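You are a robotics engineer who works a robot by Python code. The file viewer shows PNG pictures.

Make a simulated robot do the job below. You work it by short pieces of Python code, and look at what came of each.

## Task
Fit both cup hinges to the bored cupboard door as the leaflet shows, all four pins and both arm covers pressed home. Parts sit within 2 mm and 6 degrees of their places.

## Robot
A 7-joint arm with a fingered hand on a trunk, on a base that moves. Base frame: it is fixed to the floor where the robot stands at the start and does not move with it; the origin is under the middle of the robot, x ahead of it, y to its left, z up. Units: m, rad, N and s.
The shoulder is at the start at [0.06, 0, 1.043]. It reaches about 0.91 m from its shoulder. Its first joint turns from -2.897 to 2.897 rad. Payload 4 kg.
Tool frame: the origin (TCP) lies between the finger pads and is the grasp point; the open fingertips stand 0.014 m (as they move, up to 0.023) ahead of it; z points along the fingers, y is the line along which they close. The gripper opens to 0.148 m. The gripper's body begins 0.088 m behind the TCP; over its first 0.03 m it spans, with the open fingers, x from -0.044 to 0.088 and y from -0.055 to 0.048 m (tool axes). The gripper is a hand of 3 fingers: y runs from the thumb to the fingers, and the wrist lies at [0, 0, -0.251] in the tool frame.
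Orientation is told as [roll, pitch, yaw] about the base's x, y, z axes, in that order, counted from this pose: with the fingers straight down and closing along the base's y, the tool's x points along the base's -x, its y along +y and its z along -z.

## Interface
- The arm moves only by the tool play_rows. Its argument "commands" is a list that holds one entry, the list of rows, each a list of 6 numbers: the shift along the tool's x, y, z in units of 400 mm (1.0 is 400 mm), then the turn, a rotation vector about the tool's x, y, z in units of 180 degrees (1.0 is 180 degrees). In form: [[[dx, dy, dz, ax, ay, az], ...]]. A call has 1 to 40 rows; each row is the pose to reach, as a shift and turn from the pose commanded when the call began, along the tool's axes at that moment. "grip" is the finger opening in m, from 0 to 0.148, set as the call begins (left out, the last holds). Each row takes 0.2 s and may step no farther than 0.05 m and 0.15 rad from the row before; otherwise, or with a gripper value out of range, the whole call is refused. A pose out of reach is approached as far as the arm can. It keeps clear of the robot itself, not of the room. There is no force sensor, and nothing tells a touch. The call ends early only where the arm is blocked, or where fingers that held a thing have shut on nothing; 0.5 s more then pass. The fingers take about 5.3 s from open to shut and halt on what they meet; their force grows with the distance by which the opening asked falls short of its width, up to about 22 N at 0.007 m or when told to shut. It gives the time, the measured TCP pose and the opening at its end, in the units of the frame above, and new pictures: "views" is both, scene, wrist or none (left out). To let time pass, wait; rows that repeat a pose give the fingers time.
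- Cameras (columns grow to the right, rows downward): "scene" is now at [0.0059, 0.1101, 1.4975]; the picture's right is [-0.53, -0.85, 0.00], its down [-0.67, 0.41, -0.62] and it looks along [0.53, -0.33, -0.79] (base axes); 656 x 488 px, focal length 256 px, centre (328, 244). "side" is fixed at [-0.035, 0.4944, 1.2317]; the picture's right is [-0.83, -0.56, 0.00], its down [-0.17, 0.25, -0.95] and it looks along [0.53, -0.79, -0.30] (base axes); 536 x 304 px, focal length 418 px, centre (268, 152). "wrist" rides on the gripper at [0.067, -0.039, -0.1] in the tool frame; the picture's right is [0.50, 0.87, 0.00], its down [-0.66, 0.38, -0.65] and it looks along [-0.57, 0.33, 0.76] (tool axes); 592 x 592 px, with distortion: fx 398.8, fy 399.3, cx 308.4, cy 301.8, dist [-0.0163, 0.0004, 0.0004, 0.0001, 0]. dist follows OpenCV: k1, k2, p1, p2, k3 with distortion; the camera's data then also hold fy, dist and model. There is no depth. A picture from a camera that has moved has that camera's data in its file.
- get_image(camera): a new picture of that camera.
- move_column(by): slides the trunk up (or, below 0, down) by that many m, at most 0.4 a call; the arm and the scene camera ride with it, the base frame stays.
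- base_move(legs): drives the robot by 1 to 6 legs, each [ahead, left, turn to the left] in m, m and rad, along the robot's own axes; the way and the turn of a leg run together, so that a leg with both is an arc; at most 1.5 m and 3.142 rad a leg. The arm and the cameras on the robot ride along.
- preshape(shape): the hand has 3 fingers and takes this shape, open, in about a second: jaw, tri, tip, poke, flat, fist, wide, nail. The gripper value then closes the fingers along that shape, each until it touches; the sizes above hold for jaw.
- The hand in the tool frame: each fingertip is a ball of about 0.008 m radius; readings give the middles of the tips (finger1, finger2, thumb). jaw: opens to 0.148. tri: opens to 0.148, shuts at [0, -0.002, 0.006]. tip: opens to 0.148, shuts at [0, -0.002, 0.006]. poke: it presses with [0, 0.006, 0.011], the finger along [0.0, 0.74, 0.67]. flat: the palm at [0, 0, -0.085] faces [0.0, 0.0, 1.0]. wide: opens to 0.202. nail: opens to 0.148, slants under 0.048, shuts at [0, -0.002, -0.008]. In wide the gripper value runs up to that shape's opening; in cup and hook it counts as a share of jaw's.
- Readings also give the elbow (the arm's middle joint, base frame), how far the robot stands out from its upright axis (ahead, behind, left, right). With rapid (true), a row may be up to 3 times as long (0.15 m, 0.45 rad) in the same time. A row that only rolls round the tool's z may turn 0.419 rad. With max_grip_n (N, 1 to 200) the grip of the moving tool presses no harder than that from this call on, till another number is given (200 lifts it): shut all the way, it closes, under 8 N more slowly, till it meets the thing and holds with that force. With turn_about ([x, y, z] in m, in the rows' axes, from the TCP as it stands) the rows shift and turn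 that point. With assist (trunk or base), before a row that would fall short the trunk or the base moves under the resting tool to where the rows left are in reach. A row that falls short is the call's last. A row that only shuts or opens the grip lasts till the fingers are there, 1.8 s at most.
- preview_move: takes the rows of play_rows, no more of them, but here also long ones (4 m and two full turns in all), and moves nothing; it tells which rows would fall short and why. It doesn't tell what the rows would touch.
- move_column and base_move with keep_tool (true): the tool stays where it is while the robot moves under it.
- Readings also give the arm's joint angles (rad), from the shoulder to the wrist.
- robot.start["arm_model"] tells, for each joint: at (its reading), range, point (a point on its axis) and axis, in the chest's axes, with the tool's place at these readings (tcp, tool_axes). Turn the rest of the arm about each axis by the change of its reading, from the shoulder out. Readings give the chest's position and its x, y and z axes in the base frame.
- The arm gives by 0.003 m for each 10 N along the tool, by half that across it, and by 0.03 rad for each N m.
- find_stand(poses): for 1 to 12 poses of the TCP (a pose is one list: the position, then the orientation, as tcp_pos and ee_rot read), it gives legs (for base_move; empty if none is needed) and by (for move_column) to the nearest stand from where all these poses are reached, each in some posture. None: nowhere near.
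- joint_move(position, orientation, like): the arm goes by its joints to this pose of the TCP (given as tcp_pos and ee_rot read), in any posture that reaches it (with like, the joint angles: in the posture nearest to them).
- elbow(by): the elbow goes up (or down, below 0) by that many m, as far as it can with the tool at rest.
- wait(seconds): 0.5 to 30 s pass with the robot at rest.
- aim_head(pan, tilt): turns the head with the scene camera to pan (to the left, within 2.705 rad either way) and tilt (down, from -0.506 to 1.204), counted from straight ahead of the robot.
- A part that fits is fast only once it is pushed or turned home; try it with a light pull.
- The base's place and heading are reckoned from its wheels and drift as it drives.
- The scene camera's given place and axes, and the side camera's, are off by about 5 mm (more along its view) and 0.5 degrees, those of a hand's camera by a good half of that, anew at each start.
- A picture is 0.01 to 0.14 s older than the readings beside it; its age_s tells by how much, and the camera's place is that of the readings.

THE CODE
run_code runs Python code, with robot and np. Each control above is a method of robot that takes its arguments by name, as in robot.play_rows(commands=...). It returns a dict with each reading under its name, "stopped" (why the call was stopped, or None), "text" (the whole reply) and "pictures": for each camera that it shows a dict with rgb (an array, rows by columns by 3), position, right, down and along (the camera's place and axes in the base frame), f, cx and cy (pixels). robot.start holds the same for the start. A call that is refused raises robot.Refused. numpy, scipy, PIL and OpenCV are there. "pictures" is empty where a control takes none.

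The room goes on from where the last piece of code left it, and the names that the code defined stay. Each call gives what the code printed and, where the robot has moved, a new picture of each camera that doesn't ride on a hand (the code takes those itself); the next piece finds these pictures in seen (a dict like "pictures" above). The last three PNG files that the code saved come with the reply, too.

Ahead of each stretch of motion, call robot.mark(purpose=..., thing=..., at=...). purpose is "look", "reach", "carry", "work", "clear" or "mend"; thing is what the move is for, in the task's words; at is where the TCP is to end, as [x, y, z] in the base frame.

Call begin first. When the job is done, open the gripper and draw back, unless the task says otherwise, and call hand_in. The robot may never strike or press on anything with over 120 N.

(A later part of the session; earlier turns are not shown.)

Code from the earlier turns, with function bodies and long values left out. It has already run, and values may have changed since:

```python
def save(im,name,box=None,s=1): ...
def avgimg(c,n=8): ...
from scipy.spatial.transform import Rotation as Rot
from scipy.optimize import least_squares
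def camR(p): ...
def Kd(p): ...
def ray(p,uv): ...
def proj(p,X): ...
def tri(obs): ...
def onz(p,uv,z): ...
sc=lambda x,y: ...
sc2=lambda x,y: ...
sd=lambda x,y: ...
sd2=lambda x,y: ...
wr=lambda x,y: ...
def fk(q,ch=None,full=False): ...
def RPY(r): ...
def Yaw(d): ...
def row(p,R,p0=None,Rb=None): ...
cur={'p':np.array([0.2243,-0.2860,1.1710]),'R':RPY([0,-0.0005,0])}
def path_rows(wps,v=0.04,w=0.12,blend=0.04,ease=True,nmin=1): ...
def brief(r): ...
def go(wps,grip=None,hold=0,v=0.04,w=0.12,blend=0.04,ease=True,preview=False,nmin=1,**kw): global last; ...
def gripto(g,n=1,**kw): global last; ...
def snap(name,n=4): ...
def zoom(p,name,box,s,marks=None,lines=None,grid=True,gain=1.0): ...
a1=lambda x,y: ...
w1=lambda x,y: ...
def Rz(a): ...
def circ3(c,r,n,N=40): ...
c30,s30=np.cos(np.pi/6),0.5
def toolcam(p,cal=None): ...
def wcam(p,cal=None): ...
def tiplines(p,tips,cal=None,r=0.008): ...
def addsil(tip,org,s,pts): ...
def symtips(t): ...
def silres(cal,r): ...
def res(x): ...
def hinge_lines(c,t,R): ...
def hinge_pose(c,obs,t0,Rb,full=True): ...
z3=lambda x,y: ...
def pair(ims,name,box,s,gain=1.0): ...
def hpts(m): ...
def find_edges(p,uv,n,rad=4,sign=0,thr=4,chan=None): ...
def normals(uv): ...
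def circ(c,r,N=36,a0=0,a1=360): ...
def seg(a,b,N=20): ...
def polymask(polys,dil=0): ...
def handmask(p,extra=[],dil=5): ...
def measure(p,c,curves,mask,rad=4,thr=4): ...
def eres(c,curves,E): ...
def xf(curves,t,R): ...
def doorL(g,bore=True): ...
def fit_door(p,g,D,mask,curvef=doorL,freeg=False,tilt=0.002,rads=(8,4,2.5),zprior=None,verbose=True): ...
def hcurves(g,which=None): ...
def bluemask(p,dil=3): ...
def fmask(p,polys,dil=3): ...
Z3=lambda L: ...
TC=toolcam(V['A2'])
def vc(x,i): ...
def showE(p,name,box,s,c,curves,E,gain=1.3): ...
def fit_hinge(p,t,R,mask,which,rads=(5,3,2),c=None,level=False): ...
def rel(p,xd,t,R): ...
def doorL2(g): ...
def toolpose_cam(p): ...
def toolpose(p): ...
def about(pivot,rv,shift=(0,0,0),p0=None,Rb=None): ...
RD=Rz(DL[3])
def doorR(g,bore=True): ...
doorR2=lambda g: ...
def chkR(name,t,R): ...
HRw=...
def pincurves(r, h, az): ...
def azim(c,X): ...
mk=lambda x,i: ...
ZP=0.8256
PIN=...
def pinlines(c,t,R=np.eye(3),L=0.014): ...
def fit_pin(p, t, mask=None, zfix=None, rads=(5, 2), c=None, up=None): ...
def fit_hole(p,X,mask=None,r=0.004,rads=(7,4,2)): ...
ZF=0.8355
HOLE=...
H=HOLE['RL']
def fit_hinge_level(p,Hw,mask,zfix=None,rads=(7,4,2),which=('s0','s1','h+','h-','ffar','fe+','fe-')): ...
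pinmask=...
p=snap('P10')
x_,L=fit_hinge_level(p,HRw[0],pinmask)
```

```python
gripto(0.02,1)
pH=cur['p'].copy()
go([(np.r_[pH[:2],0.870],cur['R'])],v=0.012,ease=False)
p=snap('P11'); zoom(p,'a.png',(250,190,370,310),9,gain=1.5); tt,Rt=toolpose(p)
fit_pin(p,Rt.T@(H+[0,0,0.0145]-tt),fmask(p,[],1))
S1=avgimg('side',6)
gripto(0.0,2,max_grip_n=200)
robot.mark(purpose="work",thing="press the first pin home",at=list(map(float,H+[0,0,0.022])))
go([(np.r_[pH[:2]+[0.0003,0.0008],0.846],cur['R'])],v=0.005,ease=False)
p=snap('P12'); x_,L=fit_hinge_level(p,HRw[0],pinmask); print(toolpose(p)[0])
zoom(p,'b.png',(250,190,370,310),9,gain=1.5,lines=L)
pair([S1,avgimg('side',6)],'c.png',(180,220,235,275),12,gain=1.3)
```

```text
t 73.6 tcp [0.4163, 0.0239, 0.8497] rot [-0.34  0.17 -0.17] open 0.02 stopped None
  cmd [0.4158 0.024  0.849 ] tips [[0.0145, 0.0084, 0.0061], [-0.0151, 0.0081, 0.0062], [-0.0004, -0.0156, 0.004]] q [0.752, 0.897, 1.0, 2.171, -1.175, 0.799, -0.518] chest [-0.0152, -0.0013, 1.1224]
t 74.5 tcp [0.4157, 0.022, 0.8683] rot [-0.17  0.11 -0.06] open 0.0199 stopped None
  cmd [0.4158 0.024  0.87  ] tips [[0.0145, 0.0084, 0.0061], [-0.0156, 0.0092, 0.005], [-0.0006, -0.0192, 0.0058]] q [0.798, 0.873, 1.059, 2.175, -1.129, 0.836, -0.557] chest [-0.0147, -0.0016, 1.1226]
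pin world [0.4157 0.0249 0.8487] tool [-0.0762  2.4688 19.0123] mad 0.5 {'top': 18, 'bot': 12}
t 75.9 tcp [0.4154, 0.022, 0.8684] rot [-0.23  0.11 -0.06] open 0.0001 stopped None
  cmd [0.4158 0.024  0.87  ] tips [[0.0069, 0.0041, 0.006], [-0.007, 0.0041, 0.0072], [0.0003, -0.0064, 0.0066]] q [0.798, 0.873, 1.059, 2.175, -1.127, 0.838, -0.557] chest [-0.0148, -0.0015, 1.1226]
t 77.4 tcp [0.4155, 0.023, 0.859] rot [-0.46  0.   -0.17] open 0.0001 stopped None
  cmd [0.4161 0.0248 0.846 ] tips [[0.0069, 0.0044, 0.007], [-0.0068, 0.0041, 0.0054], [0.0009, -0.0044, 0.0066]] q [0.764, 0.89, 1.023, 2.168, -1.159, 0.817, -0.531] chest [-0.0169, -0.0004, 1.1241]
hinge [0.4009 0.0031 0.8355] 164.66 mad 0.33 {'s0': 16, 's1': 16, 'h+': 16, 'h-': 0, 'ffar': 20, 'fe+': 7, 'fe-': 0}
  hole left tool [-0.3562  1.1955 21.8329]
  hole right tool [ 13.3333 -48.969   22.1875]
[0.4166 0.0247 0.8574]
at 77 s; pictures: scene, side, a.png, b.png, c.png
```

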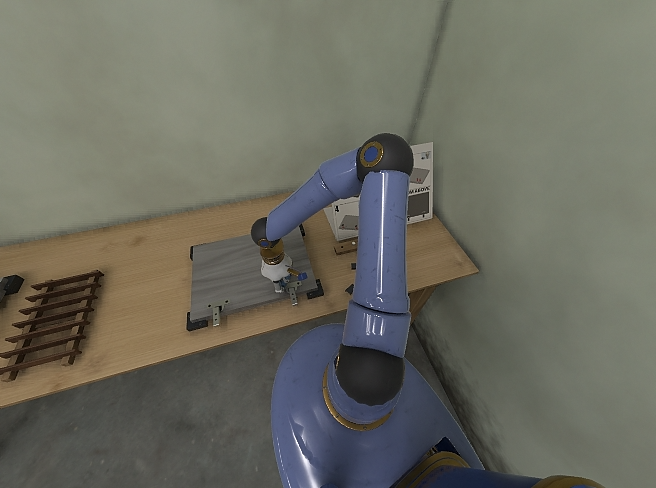

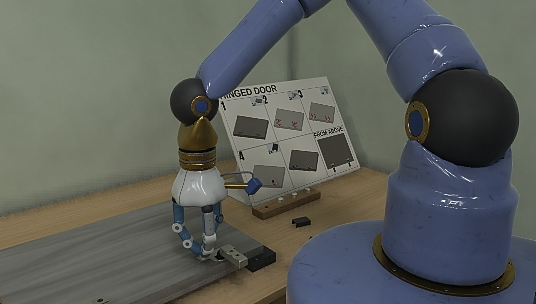

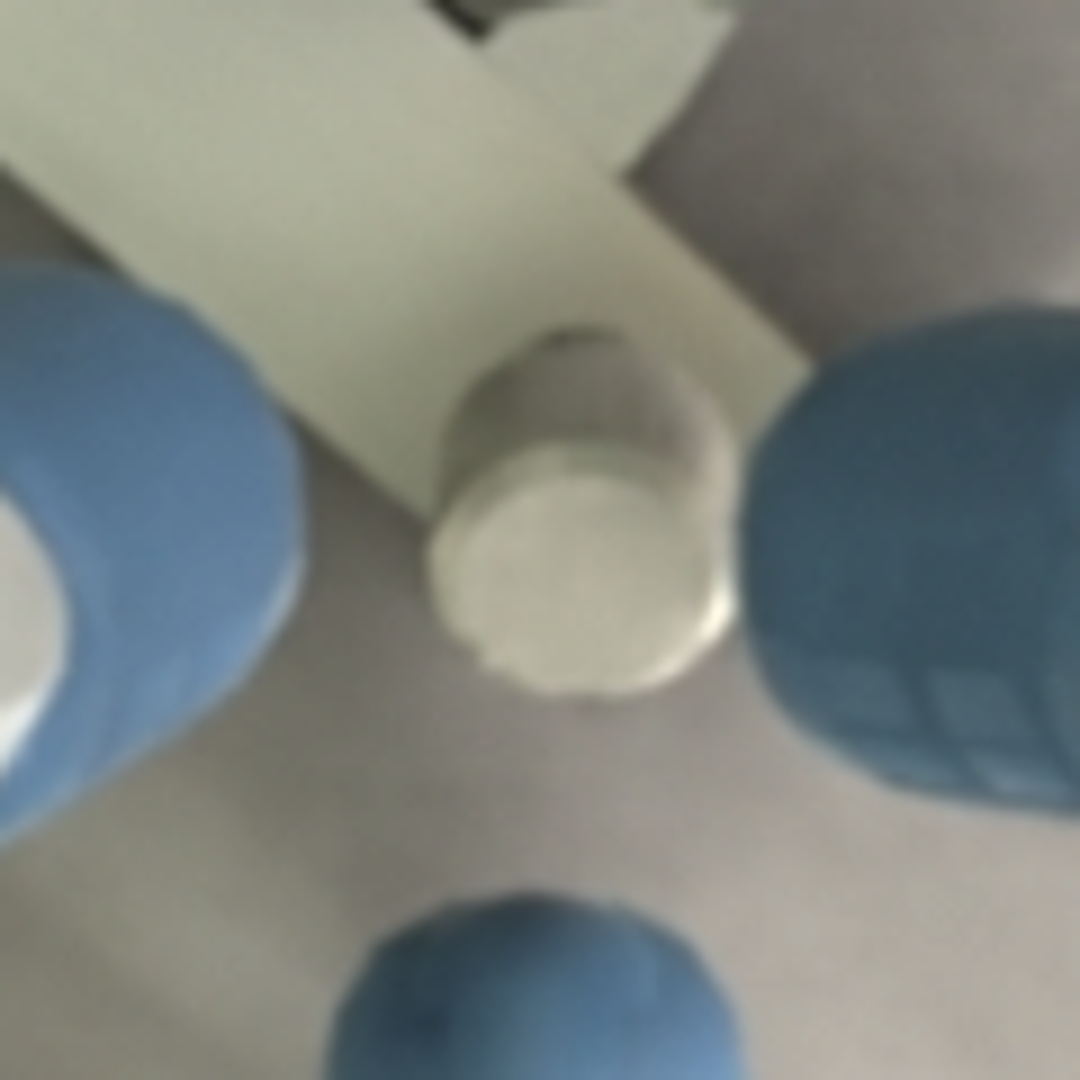

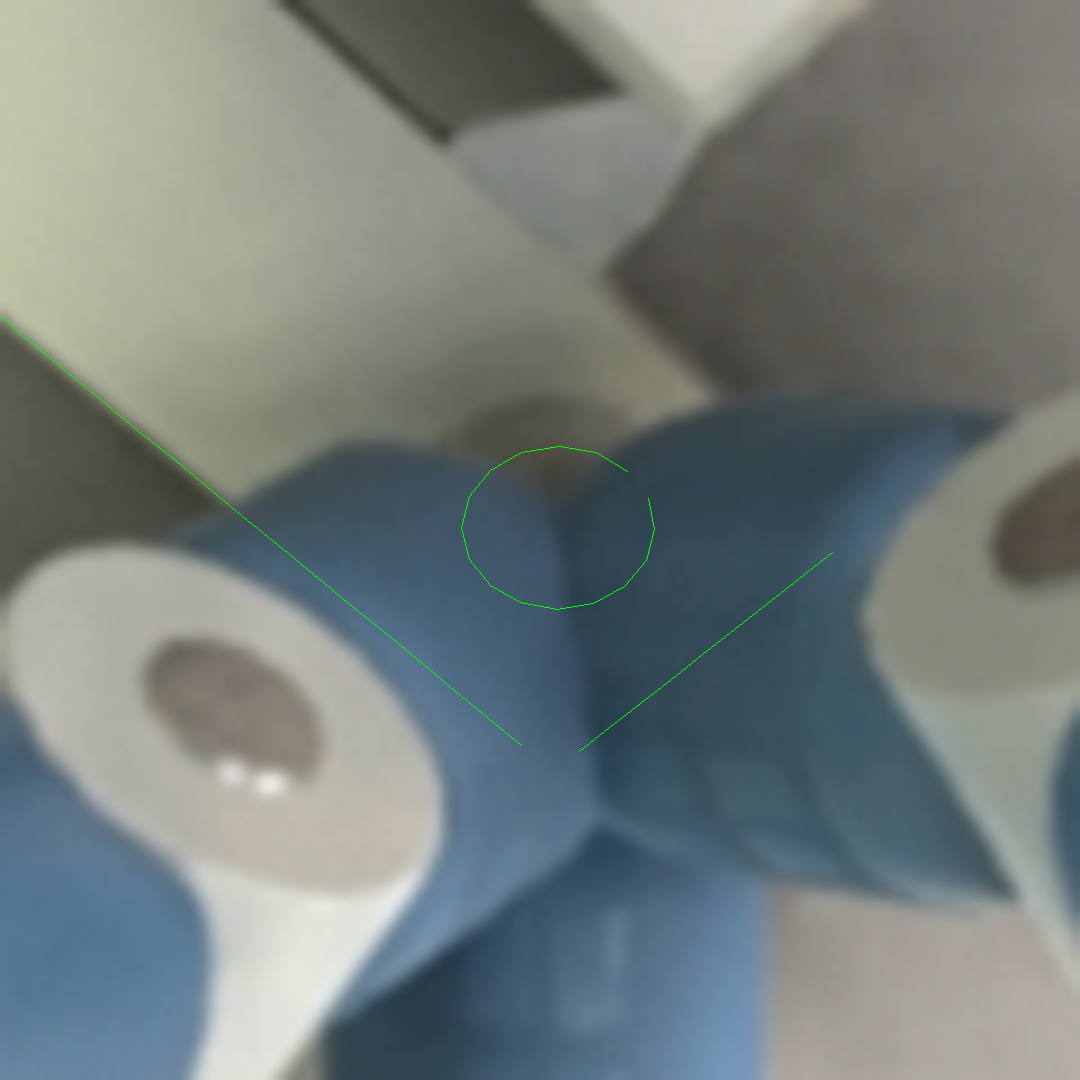

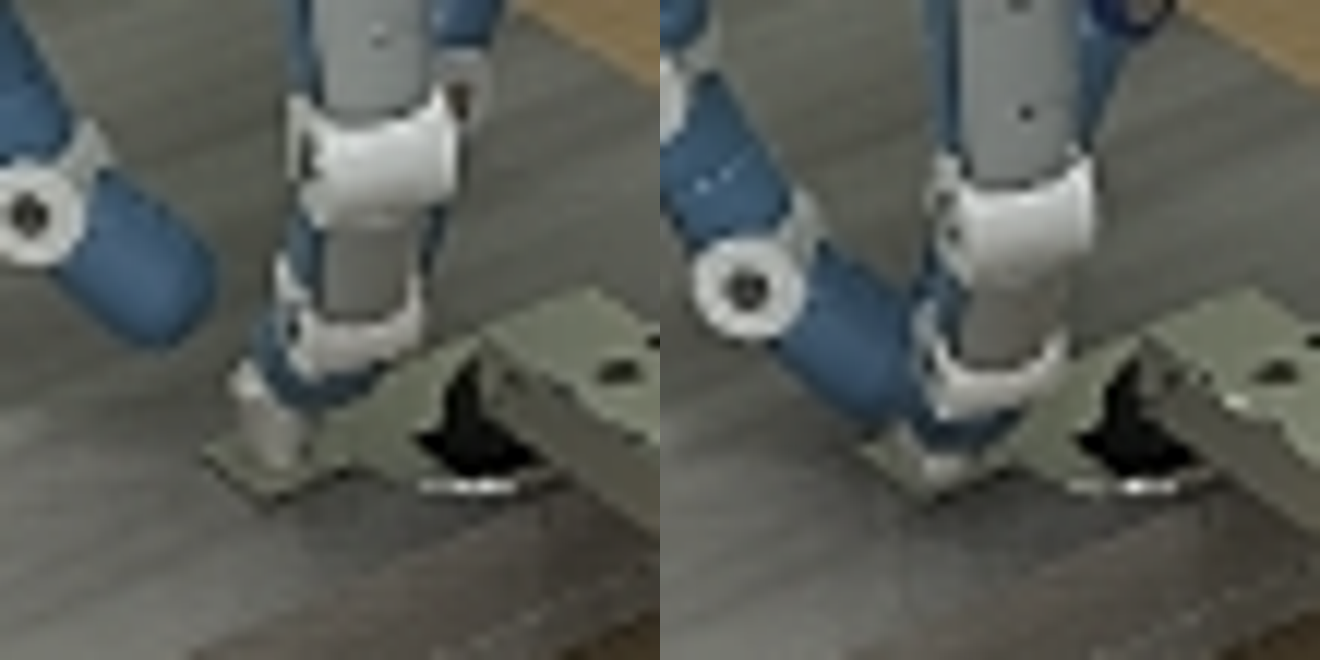

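```python
pH=cur['p'].copy()
robot.mark(purpose="work",thing="light pull on the first pin",at=list(map(float,H+[0,0,0.02])))
go([(np.r_[pH[:2],0.861],cur['R'])],v=0.008,ease=False)
gripto(0.022,1)
p=snap('P13'); zoom(p,'a.png',(250,190,370,310),9,gain=1.5); tt,Rt=toolpose(p)
x_,L=fit_hinge_level(p,HRw[0],pinmask|fmask(p,[],2)); fit_pin(p,Rt.T@(H+[0,0,0.008]-tt),fmask(p,[],1))
go([(np.r_[pH[:2],0.8495],cur['R'])],v=0.008,ease=False)
gripto(0.0,2,max_grip_n=3)
go([(np.r_[pH[:2],0.8545],cur['R'])],v=0.002,ease=False)
p=snap('P14'); zoom(p,'b.png',(250,190,370,310),9,gain=1.5,lines=fit_hinge_level(p,HRw[0],pinmask)[1])
```

```text
t 78.3 tcp [0.4161, 0.0243, 0.8586] rot [-0.29  0.46 -0.11] open 0.0001 stopped None
  cmd [0.4161 0.0248 0.861 ] tips [[0.0069, 0.0044, 0.007], [-0.0061, 0.0042, 0.0054], [0.0009, -0.0044, 0.0066]] q [0.77, 0.885, 1.026, 2.168, -1.143, 0.822, -0.543] chest [-0.0162, 0.0008, 1.1221]
t 79.3 tcp [0.4174, 0.0242, 0.8593] rot [-0.23  0.29 -0.17] open 0.0213 stopped None
  cmd [0.4161 0.0248 0.861 ] tips [[0.0172, 0.009, 0.0064], [-0.0158, 0.01, 0.0061], [-0.0007, -0.0185, 0.0071]] q [0.768, 0.885, 1.028, 2.168, -1.145, 0.819, -0.541] chest [-0.016, 0.0009, 1.1225]
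hinge [0.4    0.0027 0.8356] 164.63 mad 0.32 {'s0': 16, 's1': 16, 'h+': 16, 'h-': 0, 'ffar': 18, 'fe+': 7, 'fe-': 0}
  hole left tool [ 0.831   0.159  23.2125]
  hole right tool [ 14.5198 -50.0062  23.4833]
pin world [0.4165 0.0255 0.843 ] tool [ 0.4413  0.4218 15.7718] mad 0.76 {'top': 18, 'bot': 14}
t 80.2 tcp [0.4163, 0.0237, 0.8503] rot [-0.46  0.11 -0.17] open 0.0228 stopped None
  cmd [0.4161 0.0248 0.8495] tips [[0.0172, 0.009, 0.0064], [-0.0158, 0.01, 0.0061], [-0.0002, -0.0177, 0.0048]] q [0.749, 0.897, 0.998, 2.164, -1.173, 0.805, -0.522] chest [-0.0149, -0.0004, 1.1228]
t 81.5 tcp [0.4167, 0.024, 0.8502] rot [-0.46  0.   -0.17] open 0.0119 stopped None
  cmd [0.4161 0.0248 0.8495] tips [[0.0133, 0.0074, 0.0058], [-0.0113, 0.0066, 0.0061], [0.0002, -0.012, 0.0055]] q [0.749, 0.897, 0.998, 2.166, -1.173, 0.803, -0.522] chest [-0.0148, -0.0003, 1.1226]
t 82.6 tcp [0.4165, 0.0233, 0.8549] rot [-0.23  0.17 -0.11] open 0.0088 stopped None
  cmd [0.4161 0.0248 0.8545] tips [[0.0114, 0.0052, 0.006], [-0.01, 0.0055, 0.006], [-0.0003, -0.0109, 0.0059]] q [0.757, 0.89, 1.009, 2.169, -1.159, 0.805, -0.531] chest [-0.014, 0.0005, 1.1235]
hinge [0.4    0.0027 0.8363] 165.28 mad 0.34 {'s0': 16, 's1': 16, 'h+': 16, 'h-': 0, 'ffar': 19, 'fe+': 7, 'fe-': 0}
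  hole left tool [ 0.8093  0.6504 17.3261]
  hole right tool [ 13.9196 -49.6691  17.5865]
at 83 s; pictures: scene, side, a.png, b.png
```

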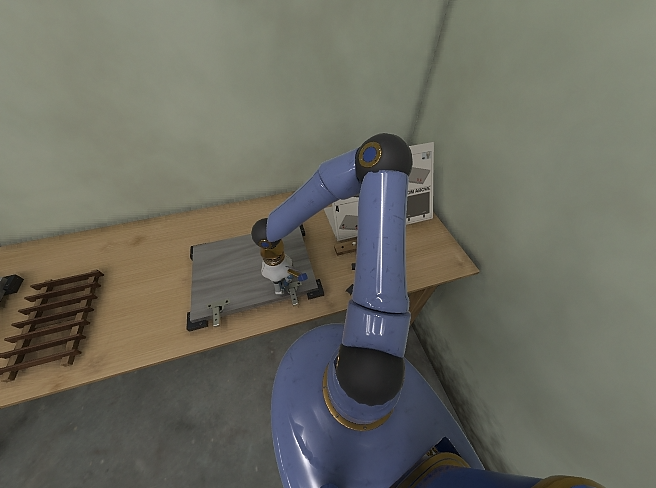

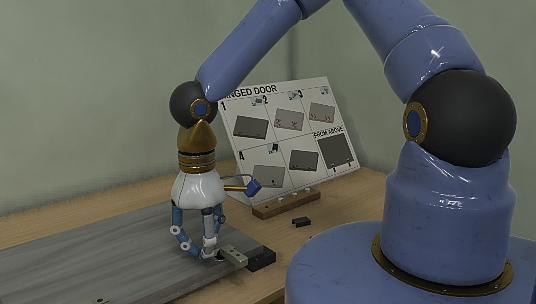

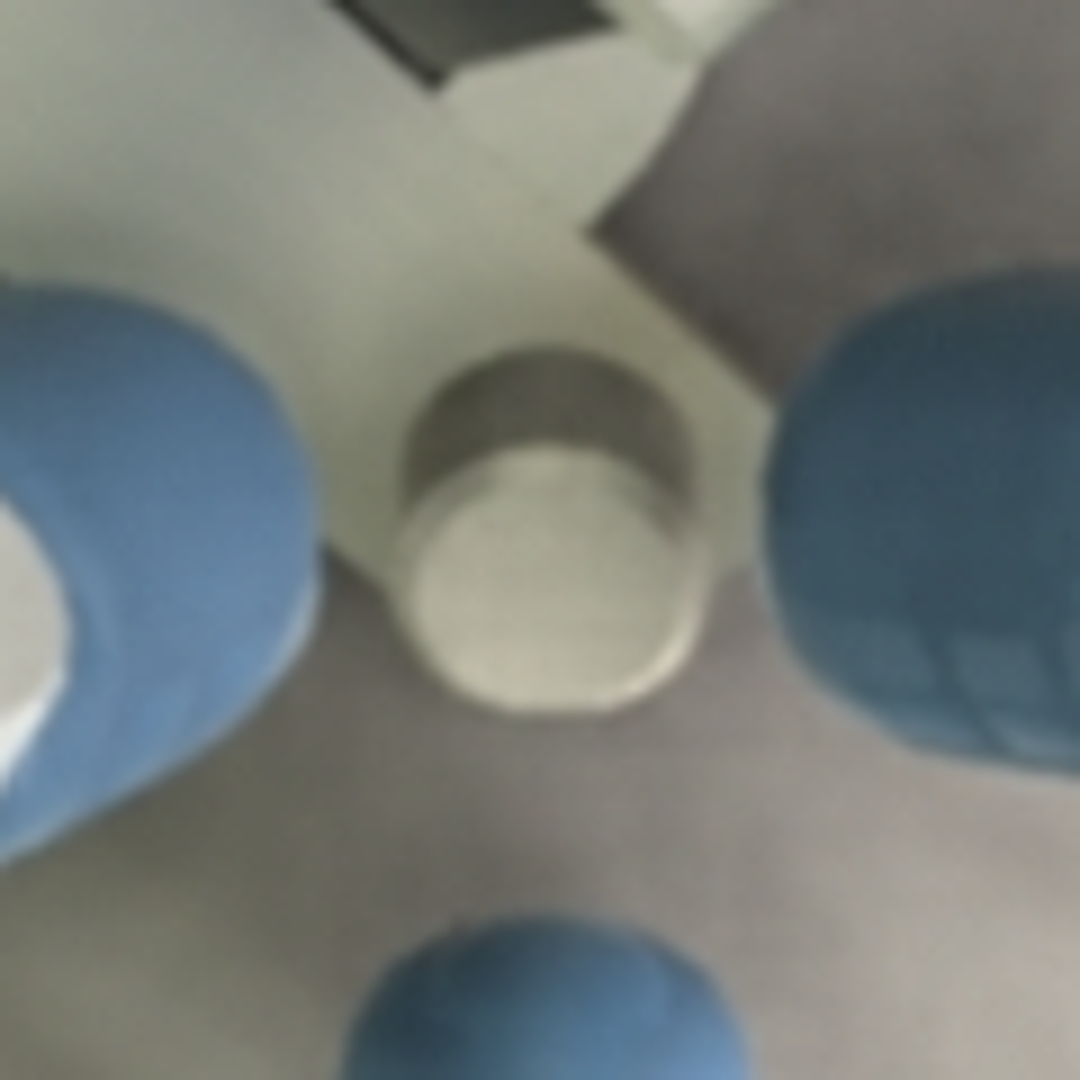

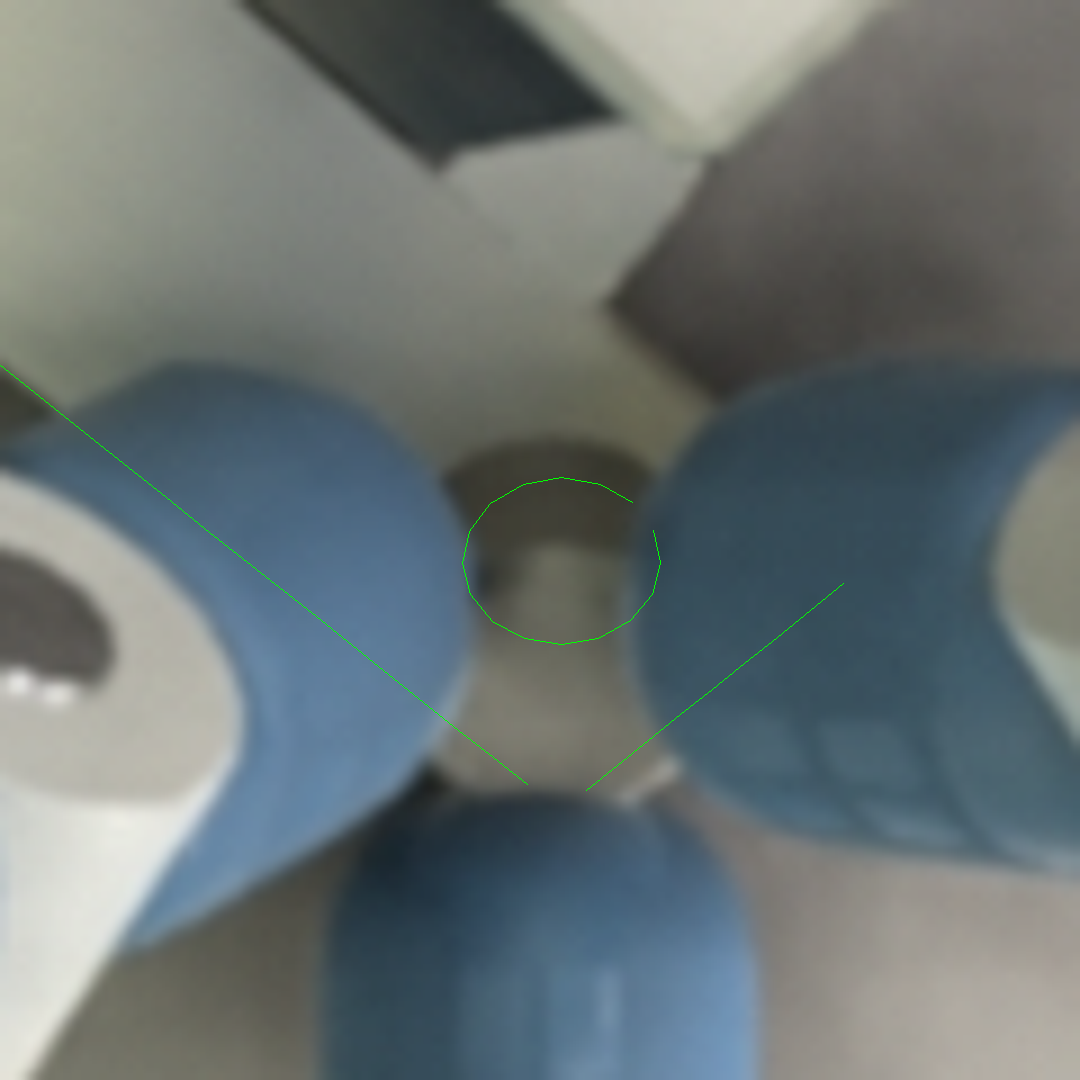

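```python
robot.mark(purpose="reach",thing="second pin",at=list(map(float,PIN[1]+[0,0,0.0055])))
gripto(0.02,1)
def to_pin(i,yaw,name):
    go([(np.r_[cur['p'][:2],0.895],cur['R']),(PIN[i]+[-0.003,0.01,0.062],Yaw(yaw)),(PIN[i]+[-0.0003,-0.0005,0.0062],Yaw(yaw))],v=0.04,blend=0.025,grip=0.029)
    p=snap(name); tt,Rt=toolpose(p)
    X,tp=fit_pin(p,Rt.T@(PIN[i]-tt),zfix=ZP,rads=(7,4,2)); zoom(p,'a.png',(190,170,430,390),4.5,lines=pinlines(wcam(p),X)); return tp
tp=to_pin(1,25,'Q1')
```

```text
t 83.9 tcp [0.4163, 0.0232, 0.8548] rot [-0.23  0.17 -0.11] open 0.0194 stopped None
  cmd [0.4161 0.0248 0.8545] tips [[0.0155, 0.009, 0.0056], [-0.0151, 0.0091, 0.0063], [0.0004, -0.0167, 0.0062]] q [0.757, 0.89, 1.009, 2.169, -1.159, 0.805, -0.531] chest [-0.0141, 0.0005, 1.1235]
t 86.7 tcp [0.4513, -0.2844, 0.8346] rot [ 0.11  0.23 24.81] open 0.0293 stopped None
  cmd [ 0.4523 -0.2835  0.8318] tips [[0.0185, 0.011, 0.0059], [-0.0204, 0.012, 0.0066], [0.0, -0.0217, 0.0063]] q [1.29, 1.173, 1.04, 1.67, -1.166, 1.049, -1.843] chest [-0.0145, -0.0003, 1.1212]
pin world [ 0.453  -0.2835  0.8256] tool [-1.9662 -0.7931  8.8826] mad 0.66 {'top': 18, 'bot': 14}
at 87 s; pictures: scene, side, a.png
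```

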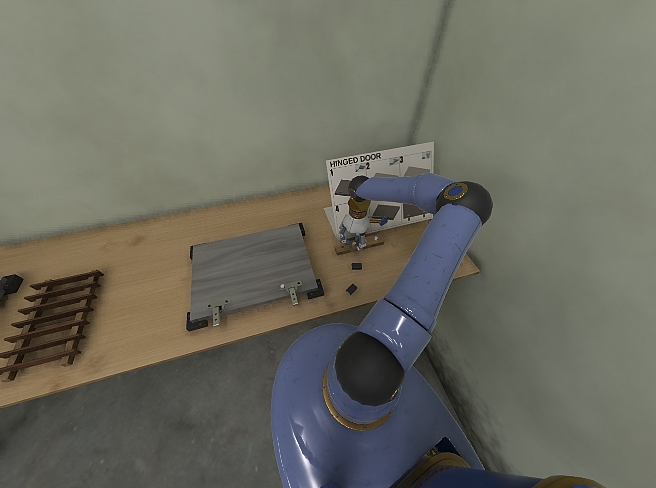

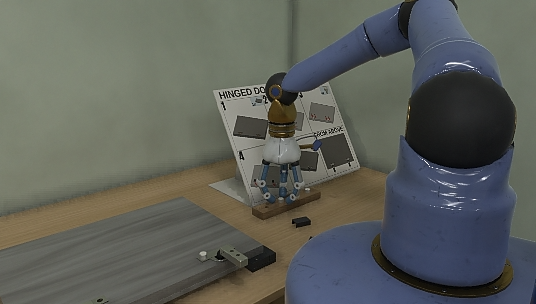

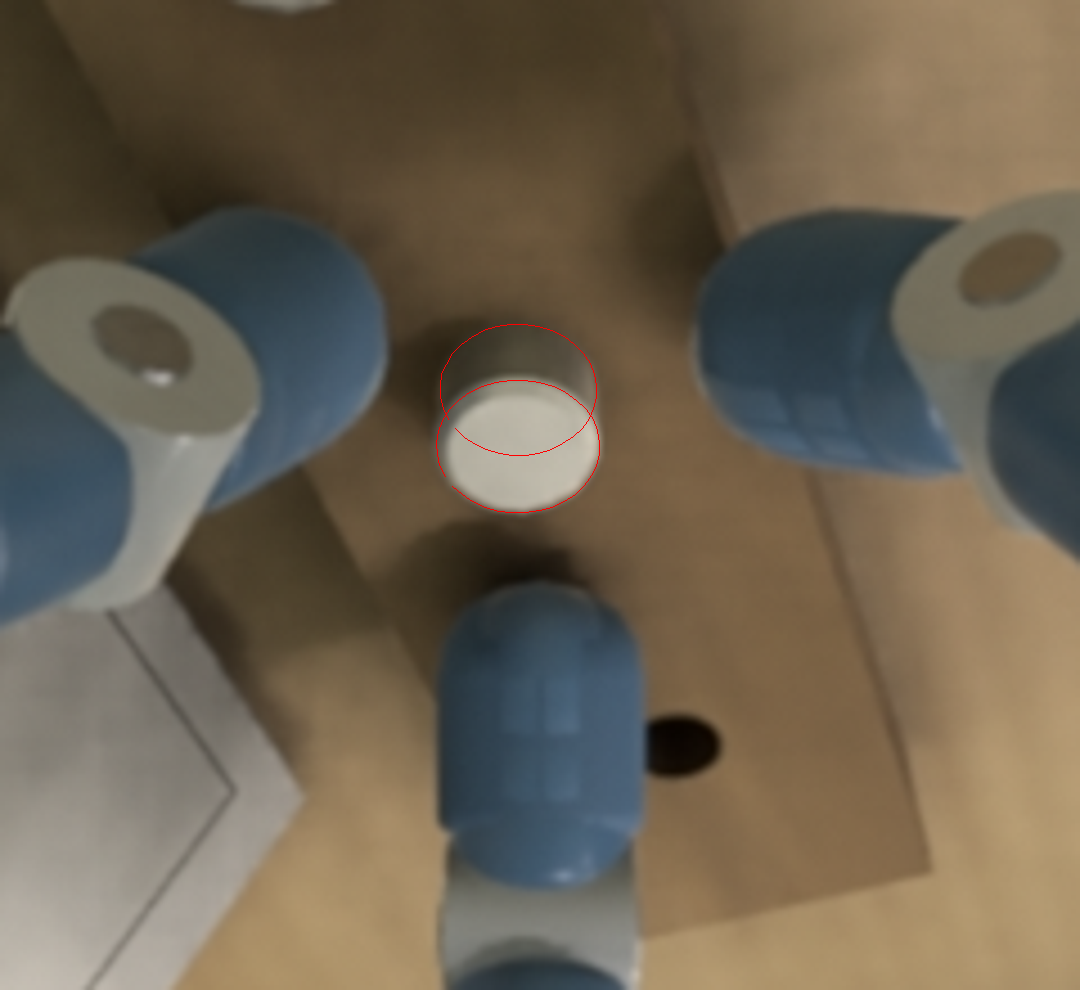

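```python
def take_pin(i,tp,name,dest):
    go([(cur['p']+cur['R']@np.array([0.85*(tp[0]+0.0001),0.85*(tp[1]-0.0004),tp[2]-0.0056]),cur['R'])],grip=0.022,ease=False)
    p=snap(name+'b'); X,tp=fit_pin(p,np.array([0,0,0.006]),fmask(p,[],1),zfix=ZP,rads=(7,4,2))
    zoom(p,'a.png',(190,170,430,390),4.5,lines=pinlines(wcam(p),X))
    if np.hypot(tp[0]+0.0001,tp[1]-0.0004)>0.0013 or tp[2]>0.0072: print('not centred'); return tp
    gripto(0.0,3,max_grip_n=8)
    robot.mark(purpose="carry",thing="pin to its hole in the hinge",at=list(map(float,HOLE[dest]+[0,0,0.019])))
    go([(cur['p']+[0,0,0.031],cur['R'])],v=0.006)
    p=snap(name+'c'); fit_hole(p,PIN[i]-[0,0,0.008],r=0.0044); zoom(p,'b.png',(250,190,370,310),9,gain=1.4)
tp=take_pin(1,tp,'Q1','RR')
```

```text
t 87.4 tcp [0.4524, -0.285, 0.8323] rot [ 0.    0.11 24.81] open 0.027 stopped None
  cmd [ 0.4541 -0.2838  0.8285] tips [[0.0171, 0.0104, 0.0051], [-0.0171, 0.0099, 0.0055], [-0.0001, -0.0207, 0.005]] q [1.283, 1.176, 1.035, 1.663, -1.169, 1.045, -1.843] chest [-0.0148, -0.0001, 1.1213]
pin world [ 0.4524 -0.2841  0.8257] tool [0.514  0.1489 6.9405] mad 1.1 {'top': 18, 'bot': 13}
t 88.5 tcp [0.4528, -0.2829, 0.8306] rot [ 0.    0.11 24.81] open 0.0212 stopped None
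  cmd [ 0.4541 -0.2838  0.8285] tips [[0.011, 0.0062, 0.0029], [-0.01, 0.0059, 0.003], [0.0004, -0.0141, 0.0031]] q [1.281, 1.18, 1.033, 1.663, -1.171, 1.042, -1.841] chest [-0.0146, -0.0002, 1.1212]
t 90.2 tcp [0.4523, -0.2851, 0.8599] rot [ 0.    0.11 24.81] open 0.0188 stopped None
  cmd [ 0.4541 -0.2838  0.8595] tips [[0.0102, 0.0048, 0.0032], [-0.0093, 0.0054, 0.003], [0.0001, -0.0132, 0.0038]] q [1.297, 1.131, 1.068, 1.665, -1.121, 1.079, -1.868] chest [-0.0144, -0.0003, 1.1212]
hole world [ 0.4535 -0.2828  0.8176] r 4.42 tool [-0.4411  1.5242 41.8758] mad 0.11 28
at 90 s; pictures: scene, side, a.png, b.png
```

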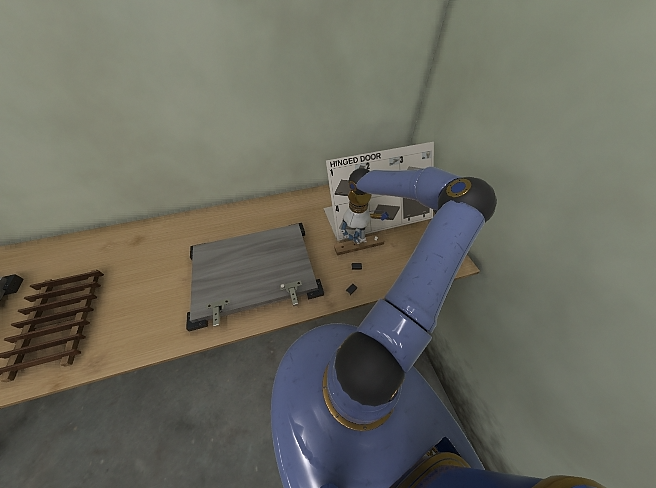

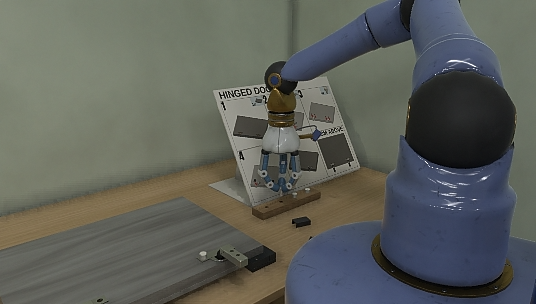

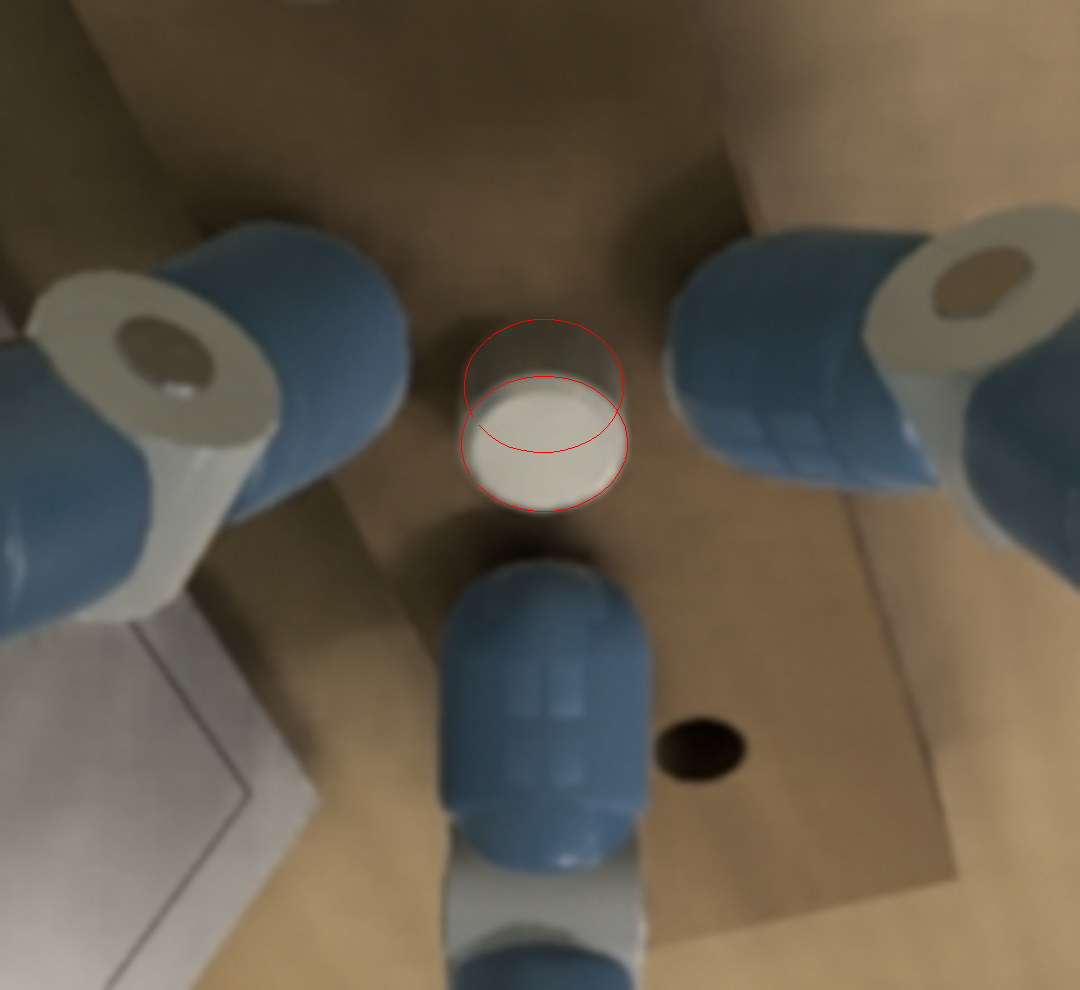

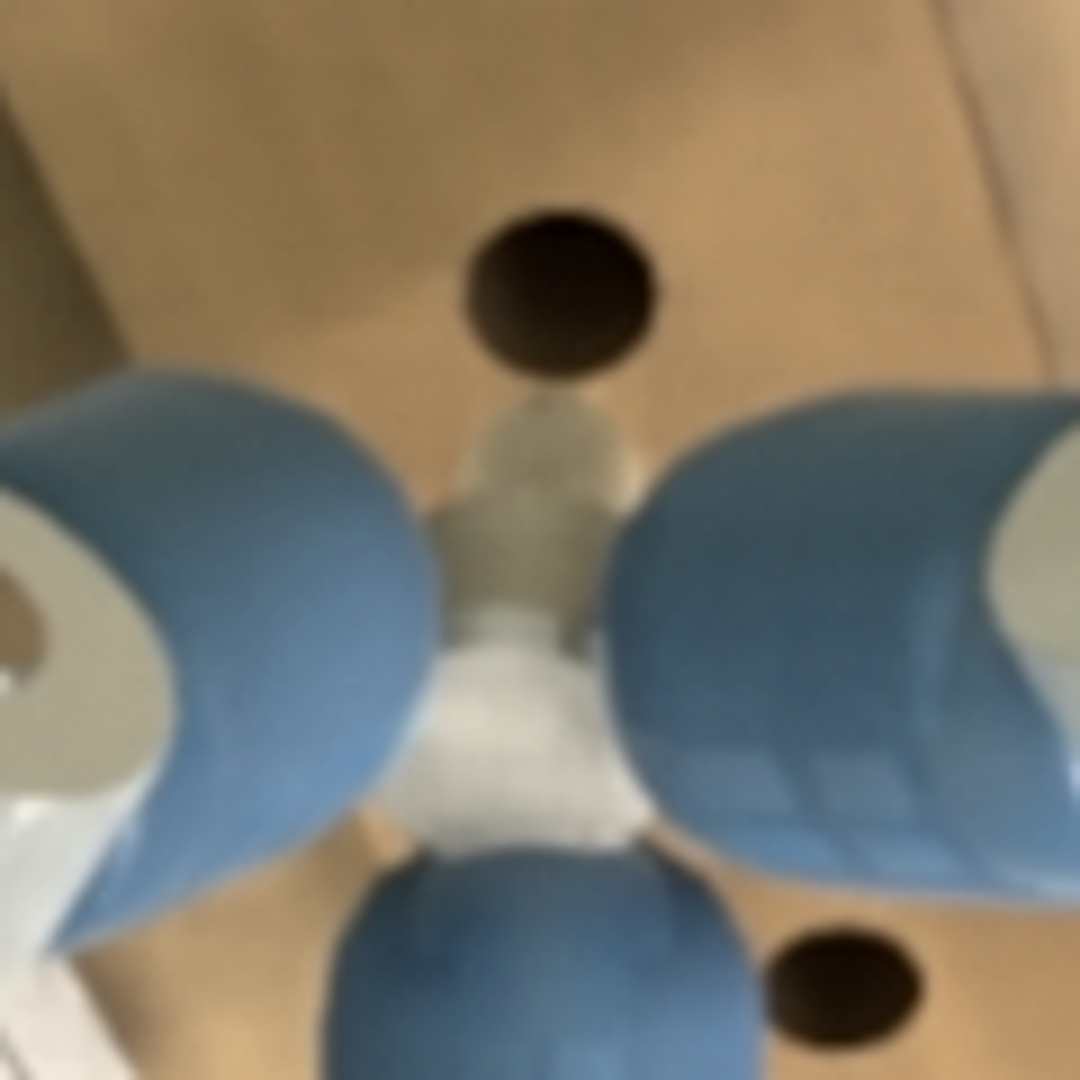

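```python
z9=lambda x,y:np.array([250+x/9,190+y/9]); FW=np.array([-c30,s30,0]); RT_=np.array([s30,c30,0])
def pin_axis(headbot,tip,zt):
    a=onz(TC,z9(*headbot),zt+0.008)+FW*0.0065; b=onz(TC,z9(*tip),zt+0.022)+FW*0.002
    d=(b-a)/np.linalg.norm(b-a); print('head bottom',a*1000,'tip',b*1000,'lean right/forward deg',np.degrees([d@RT_,d@FW])); return b,d
pin_axis((556,490),(556,402),0.006)
b,d=pin_axis((528,487),(553,388),0.0045)
d=np.array([0,0,1])+RT_*0.07+FW*(-0.025); d/=np.linalg.norm(d)
def upright(d,yaw):
    ax=np.cross(d,[0,0,1]); return Yaw(yaw)@Rot.from_rotvec(ax).as_matrix()
Rp=upright(d,25); H=HOLE['RR']+[-0.0005,-0.0002,0]
pt=H+[0,0,0.012]-Rp@b
go([(cur['p']+[-0.003,0.02,0.025],Yaw(25)),(pt+[0.002,-0.012,0.014],Rp),(pt,Rp)],v=0.035,blend=0.02)
p=snap('Q2'); Xw,dd,L=fit_hole(p,H,polymask([[(295,236),(305,232),(318,232),(326,236),(326,290),(295,290)]]),r=0.0041); zoom(p,'a.png',(130,100,490,460),3,gain=1.2,lines=L); zoom(p,'b.png',(250,190,370,310),9,gain=1.4)
zoom(avgimg('side',6),'c.png',(190,210,260,270),16,gain=1.3)
```

```text
head bottom [-0.0842  0.8288 14.    ] tip [ 0.0262  0.8891 28.    ] lean right/forward deg [ 0.4398 -0.2678]
head bottom [ 0.3053 -0.6741 12.5   ] tip [ 1.3307 -0.0335 26.5   ] lean right/forward deg [ 4.3526 -2.3145]
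t 92.6 tcp [0.3998, -0.0253, 0.8751] rot [-3.04 -2.81 24.98] open 0.0176 stopped None
  cmd [ 0.4018 -0.024   0.874 ] tips [[0.0102, 0.0048, 0.0032], [-0.0093, 0.0062, 0.0037], [0.0001, -0.0132, 0.0038]] q [1.007, 0.86, 1.145, 2.292, -1.276, 0.829, -0.969] chest [-0.0144, -0.0003, 1.1216]
hole world [ 0.4021 -0.0245  0.8355] r 4.08 tool [ 0.2375  1.3835 39.5672] mad 0.22 24
at 93 s; pictures: scene, side, a.png, b.png, c.png
```

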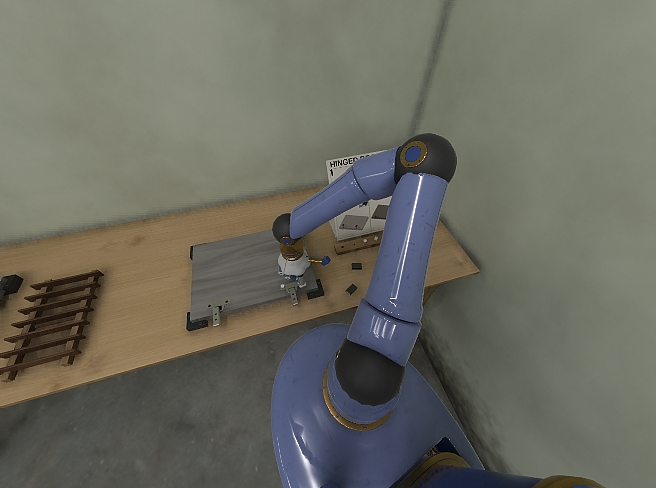

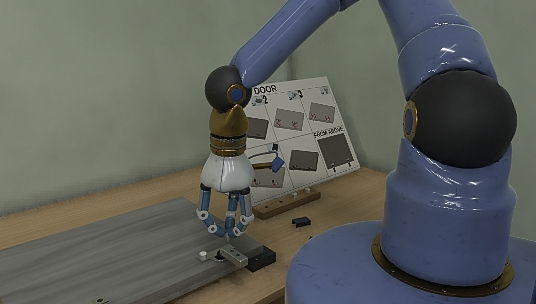

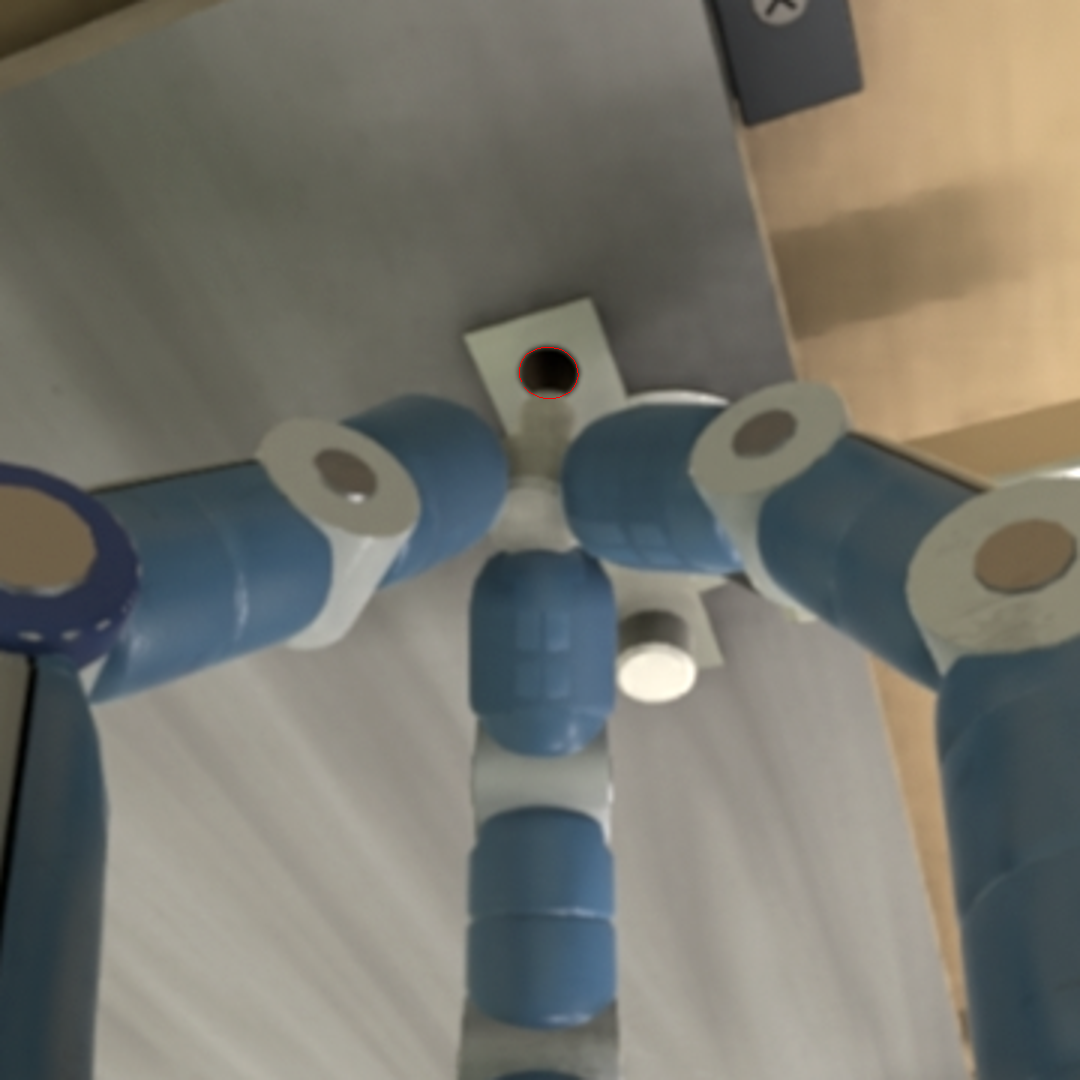

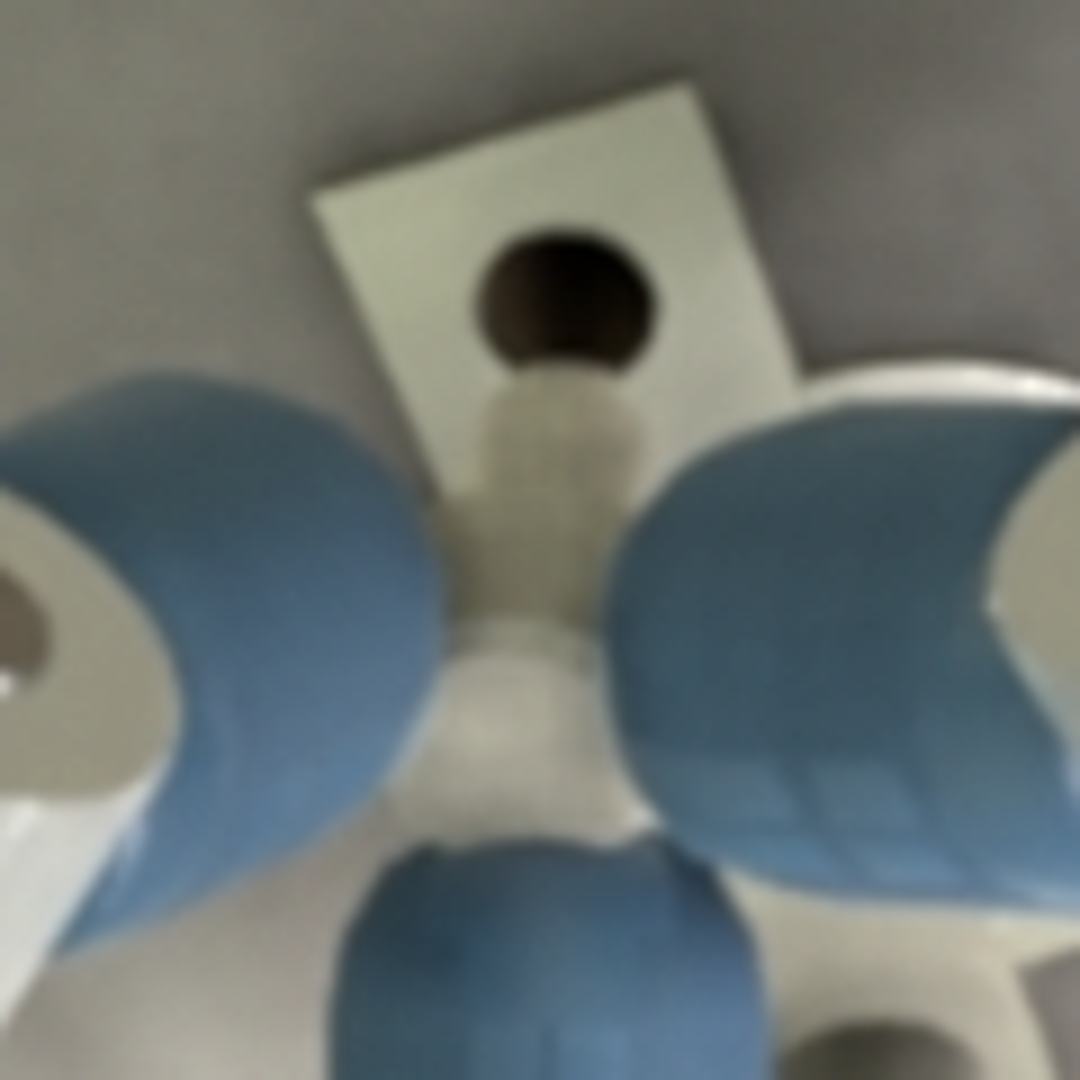

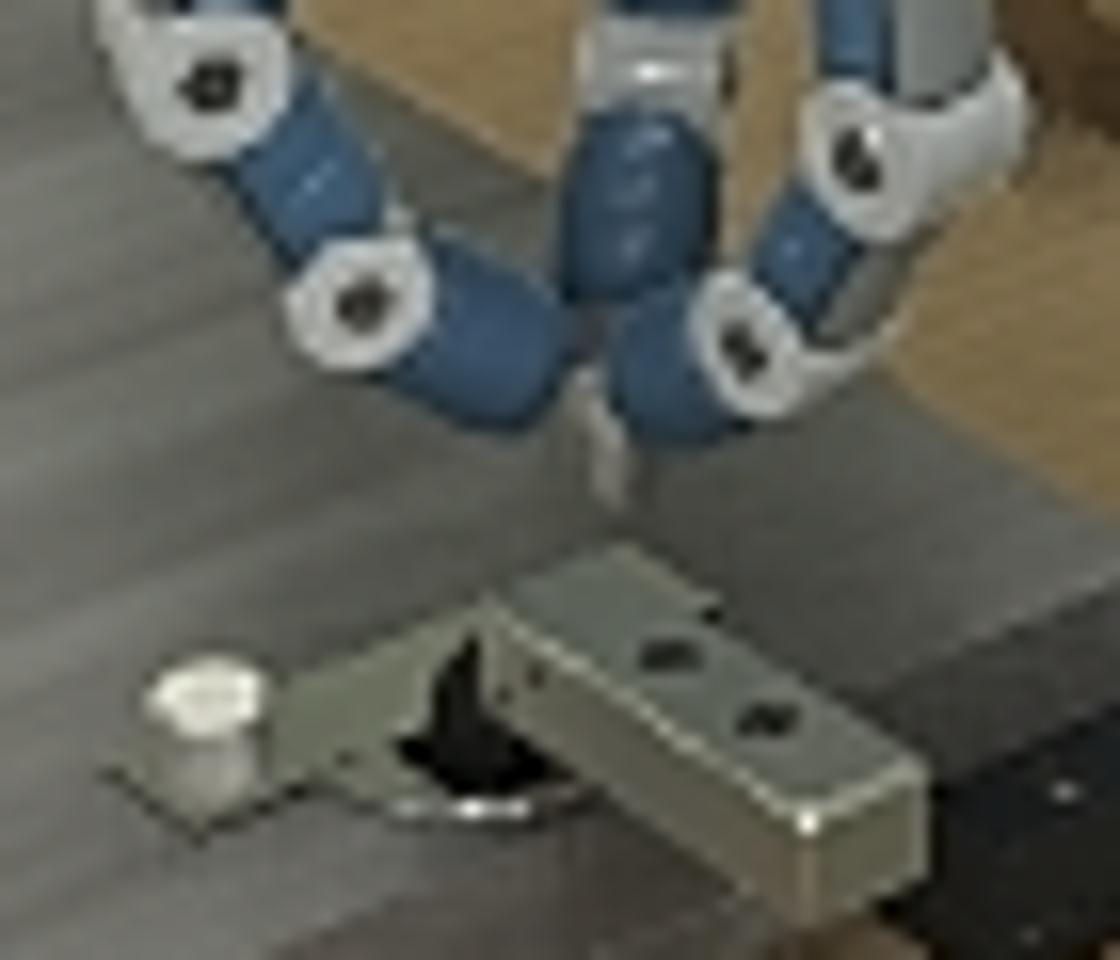

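```python
b,d=pin_axis((530,478),(563,360),0.0045)
d=np.array([0,0,1])+RT_*0.09+FW*(-0.085); d/=np.linalg.norm(d)
Rp=upright(d,25); tt,Rt=toolpose(p); off=tt-cur['p']; print(off, tt+Rt@b-Xw)
pt=Xw+[0,0,0.0025]-Rp@b-0.5*off
go([(pt,Rp)],v=0.006,ease=False)
p=snap('Q3')
def flange_fit(p,Hw,side,mask,rads=(6,3,2)):
    # local fit of the flange's end and hole, level, known height
    c=wcam(p);tt,Rt=toolpose(p); sg=1 if side=='R' else -1
    C={'e':seg([-.008,sg*.009,0],[.008,sg*.009,0],10),'f':seg([-.0091,sg*.008,0],[-.0091,-sg*.058,0],44),'n':seg([.0091,sg*.008,0],[.0091,-sg*.006,0],10),'h':(circ([0,0,0],.0041,28),{'chan':[1,0,0],'thr':8,'sign':0})}
    x=Hw[:2].copy(); mk=lambda x:xf(C,np.r_[x,ZF],RD)
    for rad in rads:
        E=measure(p,c,mk(x),mask,rad,thr=2)
        x=least_squares(lambda x:eres(c,mk(x),E)/0.3,x,loss='soft_l1',x_scale=1e-3).x
    print('hole',x,{k:int(e[2].sum()) for k,e in E.items()},'tool',Rt.T@(np.r_[x,ZF]-tt)*1000)
    return np.r_[x,ZF],[(proj(c,cv[0] if isinstance(cv,tuple) else cv),1) for cv in mk(x).values()]
pinmask2=pinmask|polymask([[(302,240),(304,229),(321,229),(323,240)]],1)
Xw,L=flange_fit(p,Xw,'R',pinmask2); tt,Rt=toolpose(p); print('tip-hole',(tt+Rt@b-Xw)*1000,'off',(tt-cur['p'])*1000)
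zoom(p,'b.png',(250,190,370,310),9,gain=1.4,lines=L); zoom(avgimg('side',6),'c.png',(190,210,260,270),16,gain=1.3)
```

```text
head bottom [ 0.6993 -0.8124 12.5   ] tip [ 2.7198 -0.3551 26.5   ] lean right/forward deg [ 5.6933 -6.1583]
[-0.0015 -0.0006  0.001 ] [-0.0024 -0.0023  0.013 ]
t 93.5 tcp [0.4008, -0.0243, 0.8647] rot [-2.35 -6.65 24.98] open 0.0176 stopped None
  cmd [ 0.402  -0.0232  0.8641] tips [[0.0102, 0.0058, 0.0031], [-0.0094, 0.0056, 0.003], [0.0001, -0.0132, 0.0038]] q [1.031, 0.864, 1.114, 2.335, -1.382, 0.735, -0.904] chest [-0.0143, -0.0002, 1.1216]
hole [ 0.4031 -0.0243] {'e': 10, 'f': 3, 'n': 6, 'h': 10} tool [ 1.6542  0.0208 29.0888]
tip-hole [-1.1197 -0.8231  2.4592] off [-0.9025 -0.8217  0.4778]
at 93 s; pictures: scene, side, b.png, c.png
```

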